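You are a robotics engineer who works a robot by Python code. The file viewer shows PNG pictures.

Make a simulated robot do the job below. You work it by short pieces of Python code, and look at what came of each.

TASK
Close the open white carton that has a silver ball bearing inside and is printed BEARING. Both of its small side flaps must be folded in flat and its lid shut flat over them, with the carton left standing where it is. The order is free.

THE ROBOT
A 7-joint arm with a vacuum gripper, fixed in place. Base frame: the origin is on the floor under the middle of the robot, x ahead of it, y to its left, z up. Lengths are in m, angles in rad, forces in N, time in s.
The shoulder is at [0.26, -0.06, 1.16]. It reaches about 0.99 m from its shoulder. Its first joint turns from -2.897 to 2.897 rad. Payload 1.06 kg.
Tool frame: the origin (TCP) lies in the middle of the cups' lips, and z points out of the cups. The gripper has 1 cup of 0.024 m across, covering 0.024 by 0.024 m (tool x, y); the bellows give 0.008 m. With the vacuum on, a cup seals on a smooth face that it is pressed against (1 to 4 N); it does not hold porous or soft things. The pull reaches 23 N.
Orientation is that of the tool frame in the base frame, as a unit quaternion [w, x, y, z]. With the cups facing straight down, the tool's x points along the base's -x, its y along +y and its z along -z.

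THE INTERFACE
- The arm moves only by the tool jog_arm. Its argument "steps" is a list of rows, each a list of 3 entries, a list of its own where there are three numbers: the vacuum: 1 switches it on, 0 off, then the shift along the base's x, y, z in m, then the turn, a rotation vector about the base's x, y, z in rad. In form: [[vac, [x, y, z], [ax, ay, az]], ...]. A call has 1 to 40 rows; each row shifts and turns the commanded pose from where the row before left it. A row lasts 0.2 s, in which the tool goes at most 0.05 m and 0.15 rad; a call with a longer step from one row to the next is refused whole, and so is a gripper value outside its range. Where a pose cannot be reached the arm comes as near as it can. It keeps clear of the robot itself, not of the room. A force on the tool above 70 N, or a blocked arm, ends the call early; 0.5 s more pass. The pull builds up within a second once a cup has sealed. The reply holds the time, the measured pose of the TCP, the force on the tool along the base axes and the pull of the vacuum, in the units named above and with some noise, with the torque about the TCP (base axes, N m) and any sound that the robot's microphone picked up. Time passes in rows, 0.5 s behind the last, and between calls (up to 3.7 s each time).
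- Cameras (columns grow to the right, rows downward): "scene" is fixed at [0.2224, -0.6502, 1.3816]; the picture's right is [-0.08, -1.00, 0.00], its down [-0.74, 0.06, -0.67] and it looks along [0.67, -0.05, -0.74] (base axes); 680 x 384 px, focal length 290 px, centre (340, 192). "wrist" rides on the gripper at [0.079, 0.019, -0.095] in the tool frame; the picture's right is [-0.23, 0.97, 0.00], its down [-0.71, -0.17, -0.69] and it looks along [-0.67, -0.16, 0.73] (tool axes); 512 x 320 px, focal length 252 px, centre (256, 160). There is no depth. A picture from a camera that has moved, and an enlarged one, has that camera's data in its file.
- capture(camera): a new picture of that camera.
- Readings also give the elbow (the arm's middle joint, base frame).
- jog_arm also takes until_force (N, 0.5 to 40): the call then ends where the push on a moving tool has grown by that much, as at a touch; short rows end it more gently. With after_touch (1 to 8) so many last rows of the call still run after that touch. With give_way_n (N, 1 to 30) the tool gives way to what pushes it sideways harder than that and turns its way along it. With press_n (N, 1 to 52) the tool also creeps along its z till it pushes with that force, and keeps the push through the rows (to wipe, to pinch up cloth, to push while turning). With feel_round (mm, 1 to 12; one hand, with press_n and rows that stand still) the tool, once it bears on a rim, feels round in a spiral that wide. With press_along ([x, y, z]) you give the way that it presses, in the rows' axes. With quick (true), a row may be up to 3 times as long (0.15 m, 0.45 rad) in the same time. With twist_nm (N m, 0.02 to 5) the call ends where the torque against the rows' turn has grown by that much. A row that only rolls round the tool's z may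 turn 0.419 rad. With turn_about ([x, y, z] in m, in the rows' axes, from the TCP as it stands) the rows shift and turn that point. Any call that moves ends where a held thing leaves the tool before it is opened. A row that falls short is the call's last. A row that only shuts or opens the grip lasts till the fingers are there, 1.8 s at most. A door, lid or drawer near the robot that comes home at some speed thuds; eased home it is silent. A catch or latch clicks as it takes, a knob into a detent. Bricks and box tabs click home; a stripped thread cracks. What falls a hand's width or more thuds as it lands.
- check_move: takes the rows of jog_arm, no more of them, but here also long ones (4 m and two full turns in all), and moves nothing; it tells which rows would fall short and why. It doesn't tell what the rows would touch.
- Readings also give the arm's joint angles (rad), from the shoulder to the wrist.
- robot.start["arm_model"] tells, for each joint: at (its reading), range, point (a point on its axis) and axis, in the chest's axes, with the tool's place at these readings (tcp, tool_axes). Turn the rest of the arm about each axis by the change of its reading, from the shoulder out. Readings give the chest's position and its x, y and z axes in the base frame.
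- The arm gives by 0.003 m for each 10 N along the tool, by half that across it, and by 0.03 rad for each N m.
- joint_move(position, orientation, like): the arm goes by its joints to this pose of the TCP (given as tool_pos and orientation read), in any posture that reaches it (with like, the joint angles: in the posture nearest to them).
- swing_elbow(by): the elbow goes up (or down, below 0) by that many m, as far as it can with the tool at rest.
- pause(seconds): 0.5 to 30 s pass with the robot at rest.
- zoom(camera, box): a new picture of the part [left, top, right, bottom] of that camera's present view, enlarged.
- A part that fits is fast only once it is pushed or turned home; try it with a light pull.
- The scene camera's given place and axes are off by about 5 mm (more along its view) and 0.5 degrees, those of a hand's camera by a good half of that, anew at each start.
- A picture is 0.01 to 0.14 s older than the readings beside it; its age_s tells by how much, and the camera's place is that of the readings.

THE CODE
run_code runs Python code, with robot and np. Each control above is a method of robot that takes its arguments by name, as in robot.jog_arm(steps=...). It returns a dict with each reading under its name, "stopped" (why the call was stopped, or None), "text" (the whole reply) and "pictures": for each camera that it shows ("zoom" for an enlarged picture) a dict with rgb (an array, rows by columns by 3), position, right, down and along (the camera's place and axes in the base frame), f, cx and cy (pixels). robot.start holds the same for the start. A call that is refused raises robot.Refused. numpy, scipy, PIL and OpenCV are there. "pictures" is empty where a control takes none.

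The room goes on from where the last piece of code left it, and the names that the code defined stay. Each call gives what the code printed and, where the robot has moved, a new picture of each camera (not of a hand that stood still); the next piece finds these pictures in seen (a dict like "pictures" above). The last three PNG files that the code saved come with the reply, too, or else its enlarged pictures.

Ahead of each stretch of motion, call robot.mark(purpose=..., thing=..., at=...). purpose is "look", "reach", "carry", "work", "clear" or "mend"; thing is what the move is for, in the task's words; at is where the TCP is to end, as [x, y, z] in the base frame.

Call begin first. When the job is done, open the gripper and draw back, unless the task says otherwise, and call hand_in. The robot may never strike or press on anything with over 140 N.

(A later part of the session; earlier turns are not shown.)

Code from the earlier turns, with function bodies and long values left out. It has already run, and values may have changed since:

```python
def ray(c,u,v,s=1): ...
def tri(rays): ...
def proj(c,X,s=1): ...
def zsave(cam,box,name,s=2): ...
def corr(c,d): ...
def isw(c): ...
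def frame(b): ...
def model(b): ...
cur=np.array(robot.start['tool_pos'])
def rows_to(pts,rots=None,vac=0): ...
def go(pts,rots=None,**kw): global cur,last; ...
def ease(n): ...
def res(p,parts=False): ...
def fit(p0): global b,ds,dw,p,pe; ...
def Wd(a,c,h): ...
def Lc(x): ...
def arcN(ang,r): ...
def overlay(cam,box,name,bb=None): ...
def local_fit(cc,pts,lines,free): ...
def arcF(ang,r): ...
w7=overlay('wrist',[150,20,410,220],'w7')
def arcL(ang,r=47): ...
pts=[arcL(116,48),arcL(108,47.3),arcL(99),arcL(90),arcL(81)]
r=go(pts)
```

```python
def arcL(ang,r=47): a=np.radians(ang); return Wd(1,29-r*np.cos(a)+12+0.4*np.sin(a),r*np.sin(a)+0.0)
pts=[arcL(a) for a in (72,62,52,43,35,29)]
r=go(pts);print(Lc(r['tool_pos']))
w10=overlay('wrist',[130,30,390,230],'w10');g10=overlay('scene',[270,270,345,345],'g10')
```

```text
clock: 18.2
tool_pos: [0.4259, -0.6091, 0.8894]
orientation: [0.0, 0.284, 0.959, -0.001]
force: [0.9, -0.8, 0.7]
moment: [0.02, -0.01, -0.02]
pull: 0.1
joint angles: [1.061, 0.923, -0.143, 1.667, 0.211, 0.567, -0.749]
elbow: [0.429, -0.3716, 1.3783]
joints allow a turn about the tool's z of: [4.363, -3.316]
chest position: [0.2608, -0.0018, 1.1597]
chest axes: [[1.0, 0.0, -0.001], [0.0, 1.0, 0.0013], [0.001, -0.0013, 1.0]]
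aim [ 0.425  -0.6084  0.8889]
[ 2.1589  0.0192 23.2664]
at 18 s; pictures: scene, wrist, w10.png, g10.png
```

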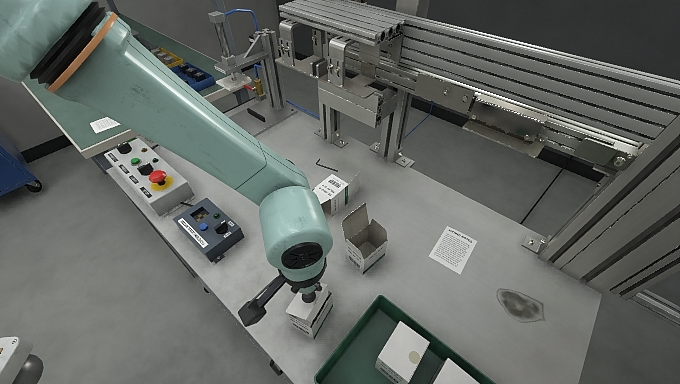

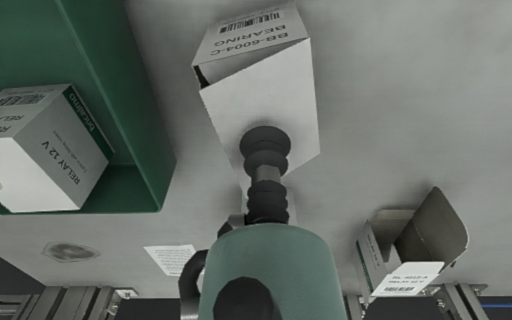

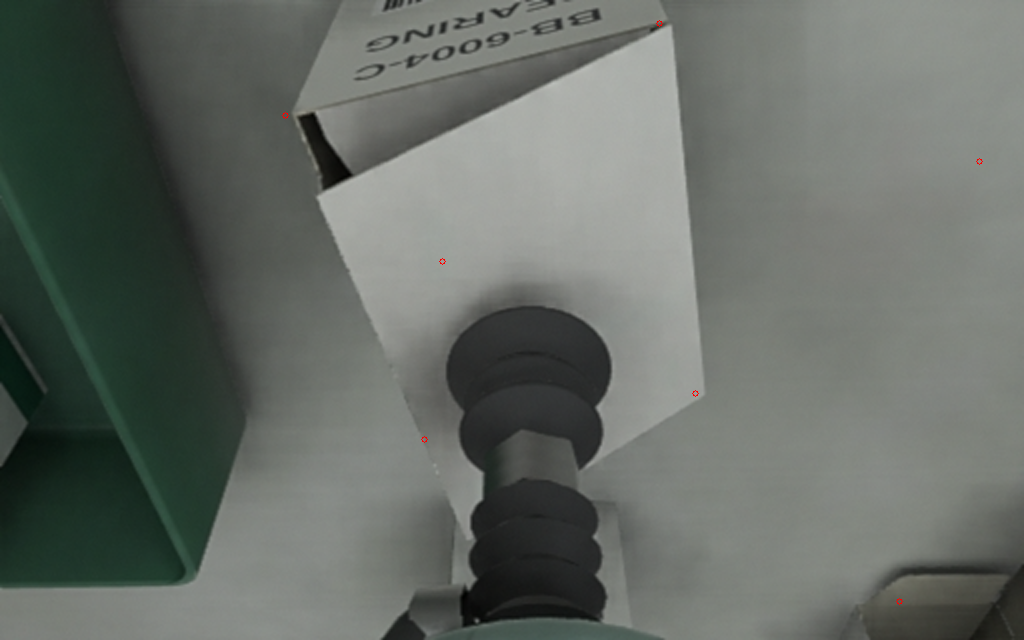

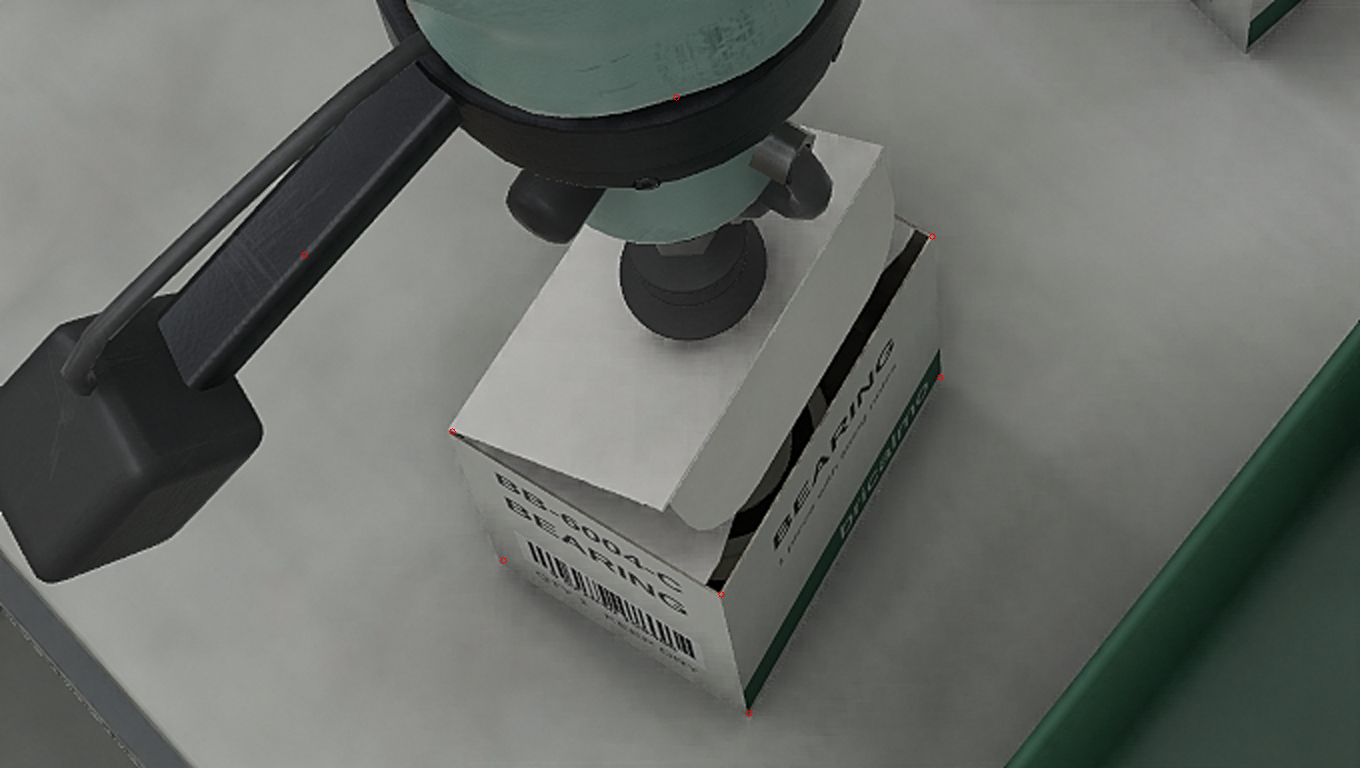

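```python
pts=[arcL(a) for a in (24,19,14.5,10.5,7,4.5,2.7,1.3,0.2,-0.8,-1.6)]
r=go(pts,until_force=4);print(Lc(r['tool_pos']))
w11=overlay('wrist',[130,10,390,210],'w11');g11=overlay('scene',[270,270,345,345],'g11')
```

```text
clock: 20.6
tool_pos: [0.421, -0.6145, 0.8664]
orientation: [0.0, 0.284, 0.959, -0.001]
force: [0.1, 0.8, 2.4]
moment: [0.0, 0.04, 0.03]
pull: 0.0
joint angles: [1.08, 0.974, -0.133, 1.641, 0.211, 0.541, -0.759]
elbow: [0.4264, -0.3835, 1.3608]
joints allow a turn about the tool's z of: [4.363, -3.316]
chest position: [0.2608, -0.0018, 1.1597]
chest axes: [[1.0, 0.0, -0.0009], [0.0, 1.0, 0.0013], [0.0009, -0.0013, 1.0]]
aim [ 0.4216 -0.6135  0.8648]
[ 0.9991 -7.1797  0.2664]
at 21 s; pictures: scene, wrist, w11.png, g11.png
```

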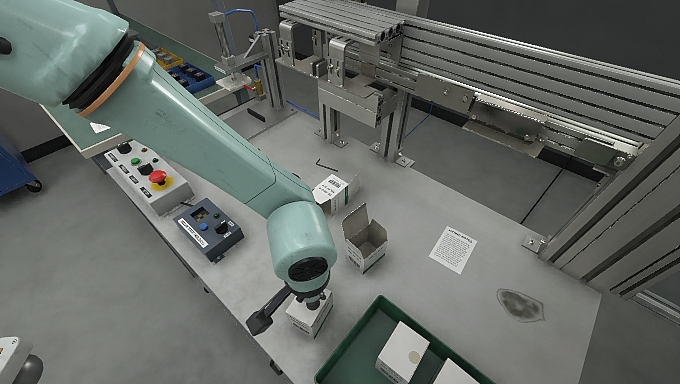

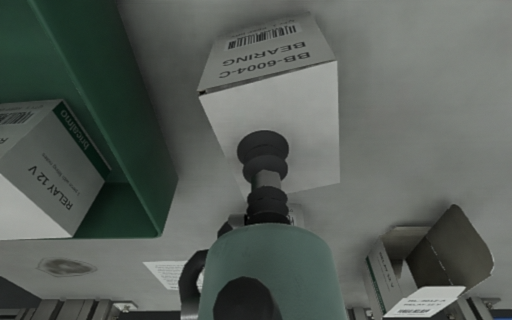

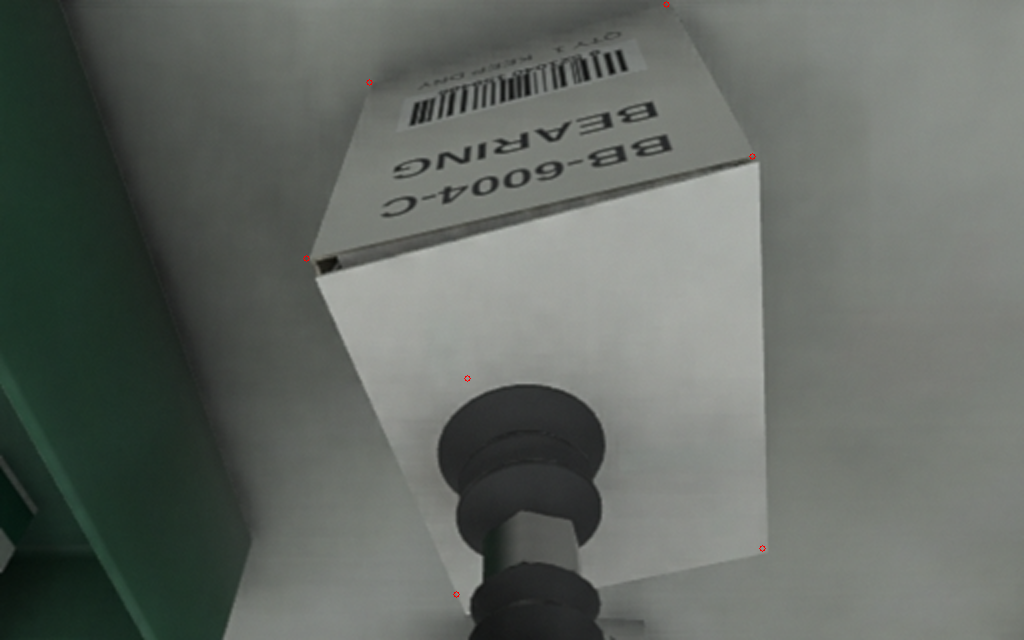

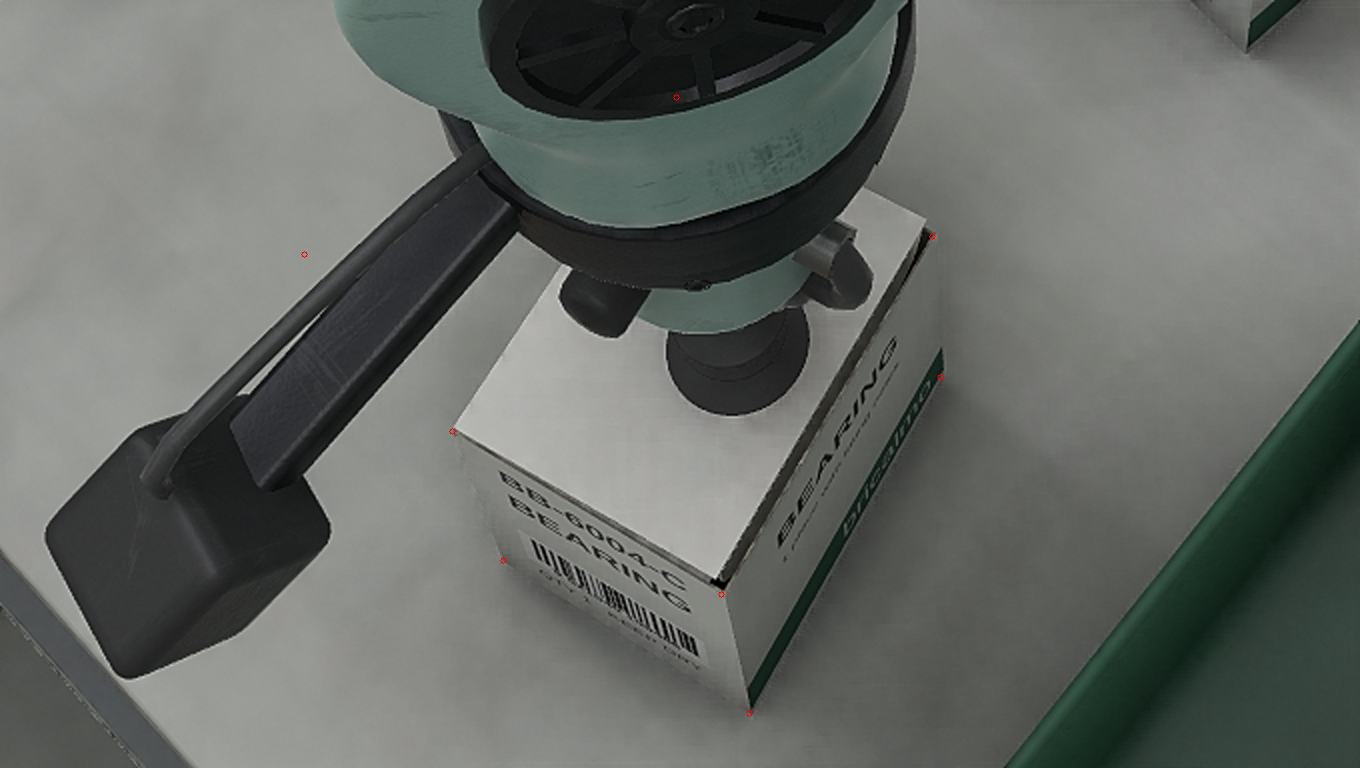

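```python
x=local_fit(w11,[('A',(757,155)),('D',(311,258)),('D0',(373,82)),('Ln',(315,279))],[],{'la':3})
c0=Lc(cur)
pts=[Wd(c0[0],c0[1],c0[2]-d) for d in (1,2,3,4,5)]
robot.mark(purpose='work',thing='lid of the BEARING carton',at=[float(a) for a in pts[-1]])
r=go(pts,until_force=6);print(Lc(r['tool_pos']))
w12=overlay('wrist',[130,10,390,210],'w12');g12=overlay('scene',[270,270,345,345],'g12')
```

```text
shift uvw mm [ 0.4199  0.7178 -0.6184] {'la': np.float64(5.8)} [ 0.3  0.9  3.1 -0.7  0.5  0.3 -3.6 -0.5  0.4  0.2 -0.3]
clock: 21.9
tool_pos: [0.4208, -0.6159, 0.8614]
orientation: [-0.001, 0.285, 0.959, 0.0]
force: [-1.4, 0.1, 3.7]
moment: [0.02, -0.02, 0.01]
pull: 0.0
joint angles: [1.082, 0.984, -0.129, 1.635, 0.211, 0.536, -0.761]
elbow: [0.4257, -0.3876, 1.3525]
joints allow a turn about the tool's z of: [4.363, -3.316]
chest position: [0.2607, -0.0018, 1.1597]
chest axes: [[1.0, 0.0, -0.0009], [0.0, 1.0, 0.0013], [0.0009, -0.0013, 1.0]]
heard: thud
aim [ 0.4216 -0.6135  0.8598]
[ 1.5953 -8.4621 -4.7336]
at 22 s; pictures: scene, wrist, w12.png, g12.png
```

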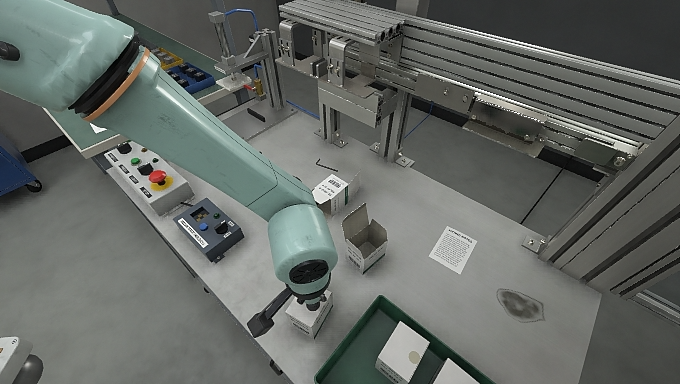

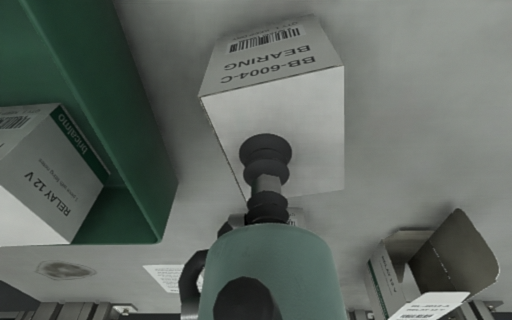

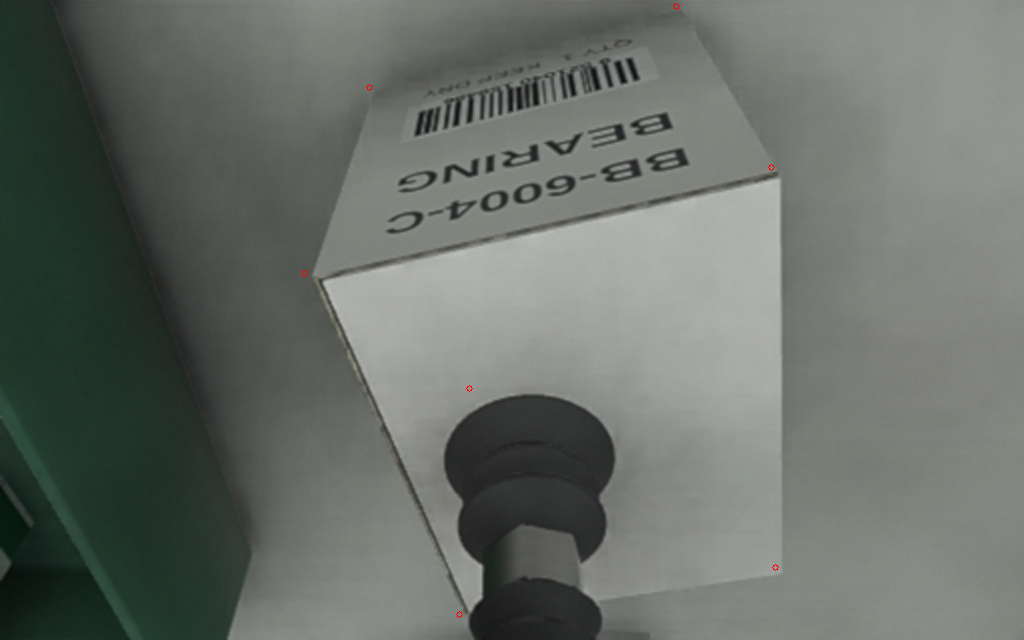

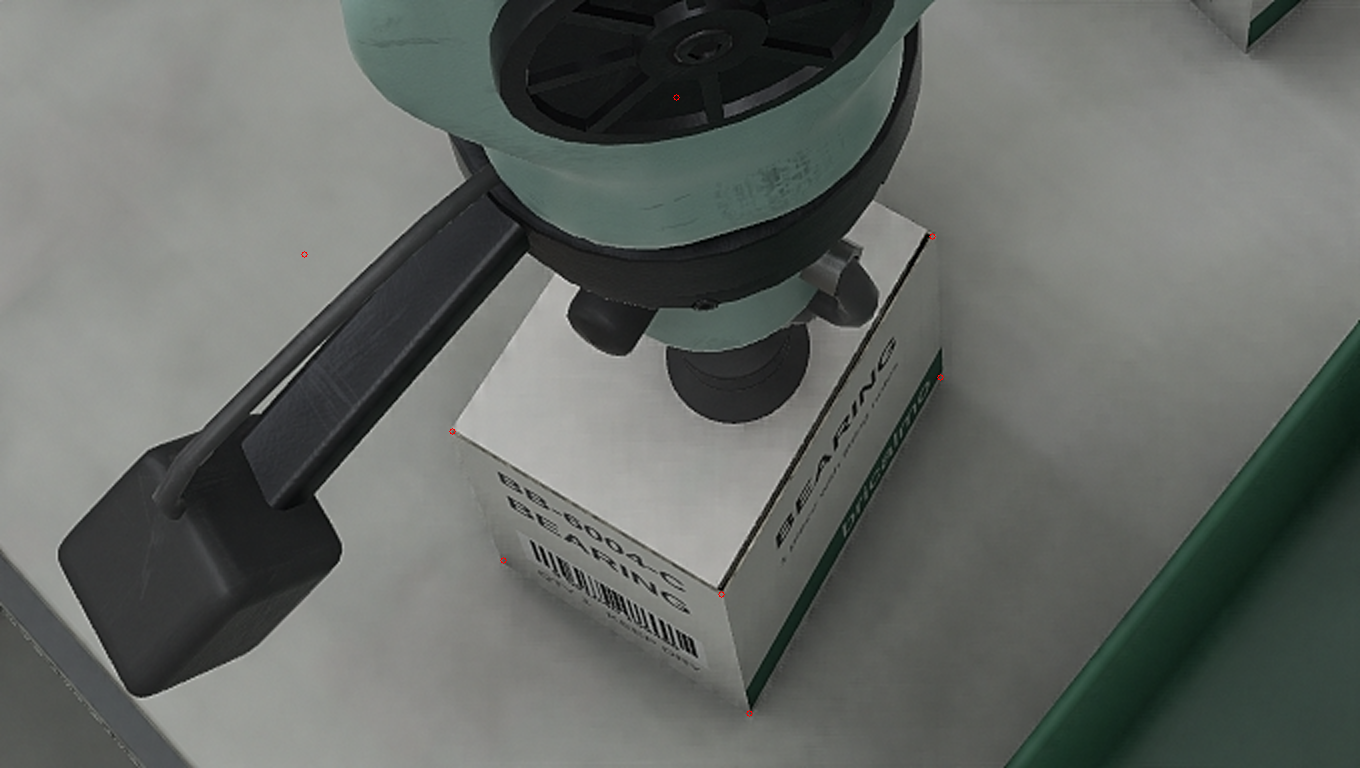

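```python
c0=Lc(cur)
pts=[Wd(c0[0],c0[1],-1),Wd(c0[0],c0[1],8),Wd(1,-4,26),Wd(1,6,52),Wd(1,24,78),Wd(1,44,97),Wd(1,55,105)]
robot.mark(purpose='clear',thing='BEARING carton',at=[float(a) for a in pts[-1]])
r=go(pts);print(Lc(r['tool_pos']))
w13=overlay('wrist',[120,40,290,190],'w13');g13=overlay('scene',[275,278,345,345],'g13')
```

```text
clock: 23.7
tool_pos: [0.4561, -0.562, 0.9704]
orientation: [-0.001, 0.285, 0.958, 0.001]
force: [0.3, -0.3, -1.0]
moment: [-0.01, -0.01, 0.0]
pull: 0.1
joint angles: [0.92, 0.728, -0.208, 1.806, 0.232, 0.632, -0.688]
elbow: [0.4364, -0.3077, 1.4447]
joints allow a turn about the tool's z of: [4.363, -3.491]
chest position: [0.2608, -0.0017, 1.1597]
chest axes: [[1.0, -0.0002, -0.001], [0.0002, 1.0, 0.0011], [0.001, -0.0011, 1.0]]
aim [ 0.4549 -0.5624  0.9711]
[  1.7676  55.9683 104.2664]
at 24 s; pictures: scene, wrist, w13.png, g13.png
```

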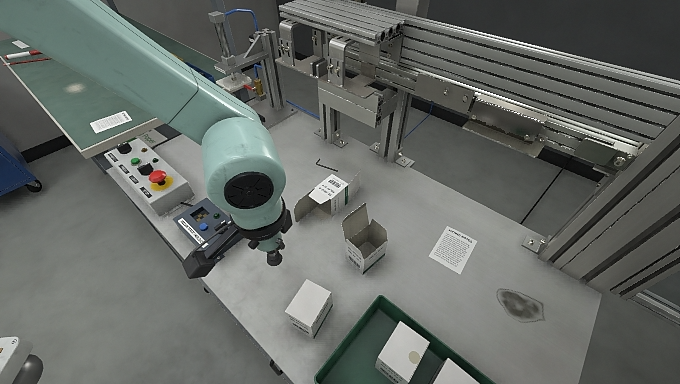

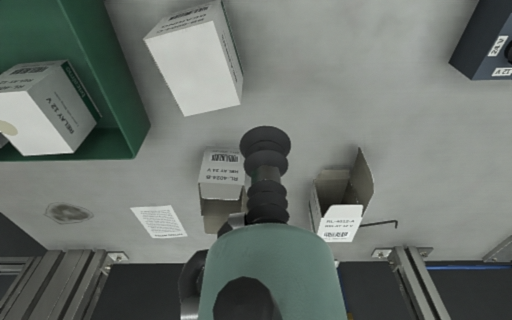

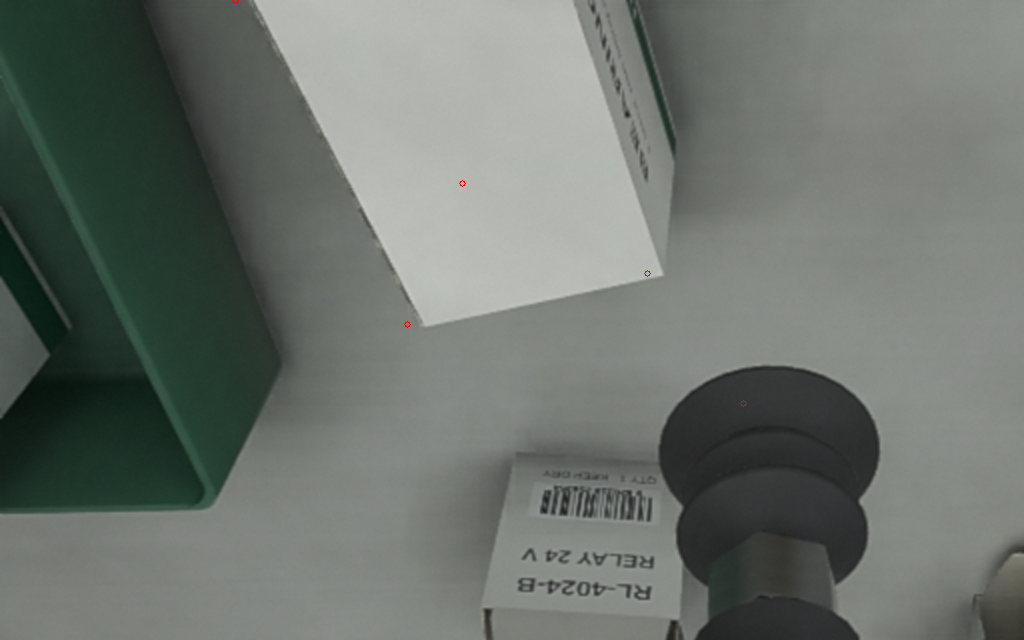

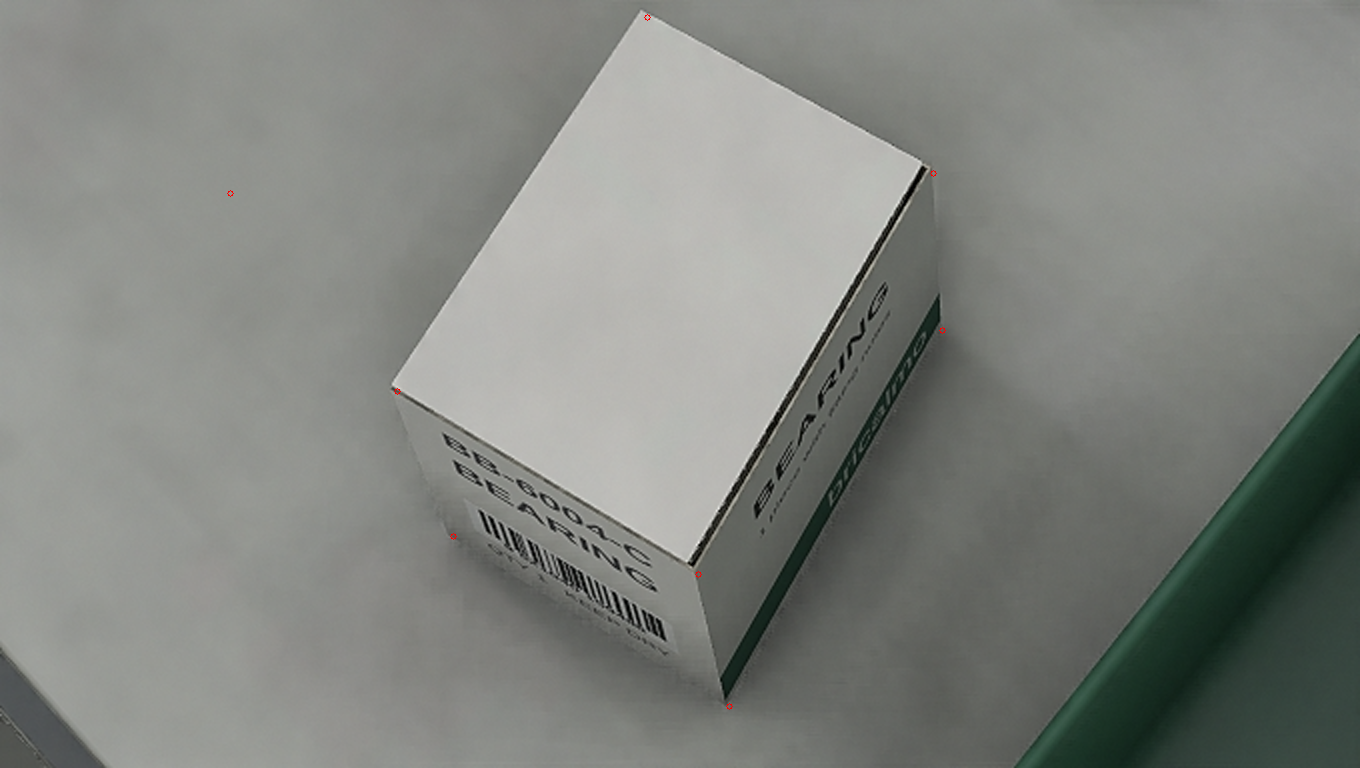

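Request:
hand_in()

```text
Handed in.
```

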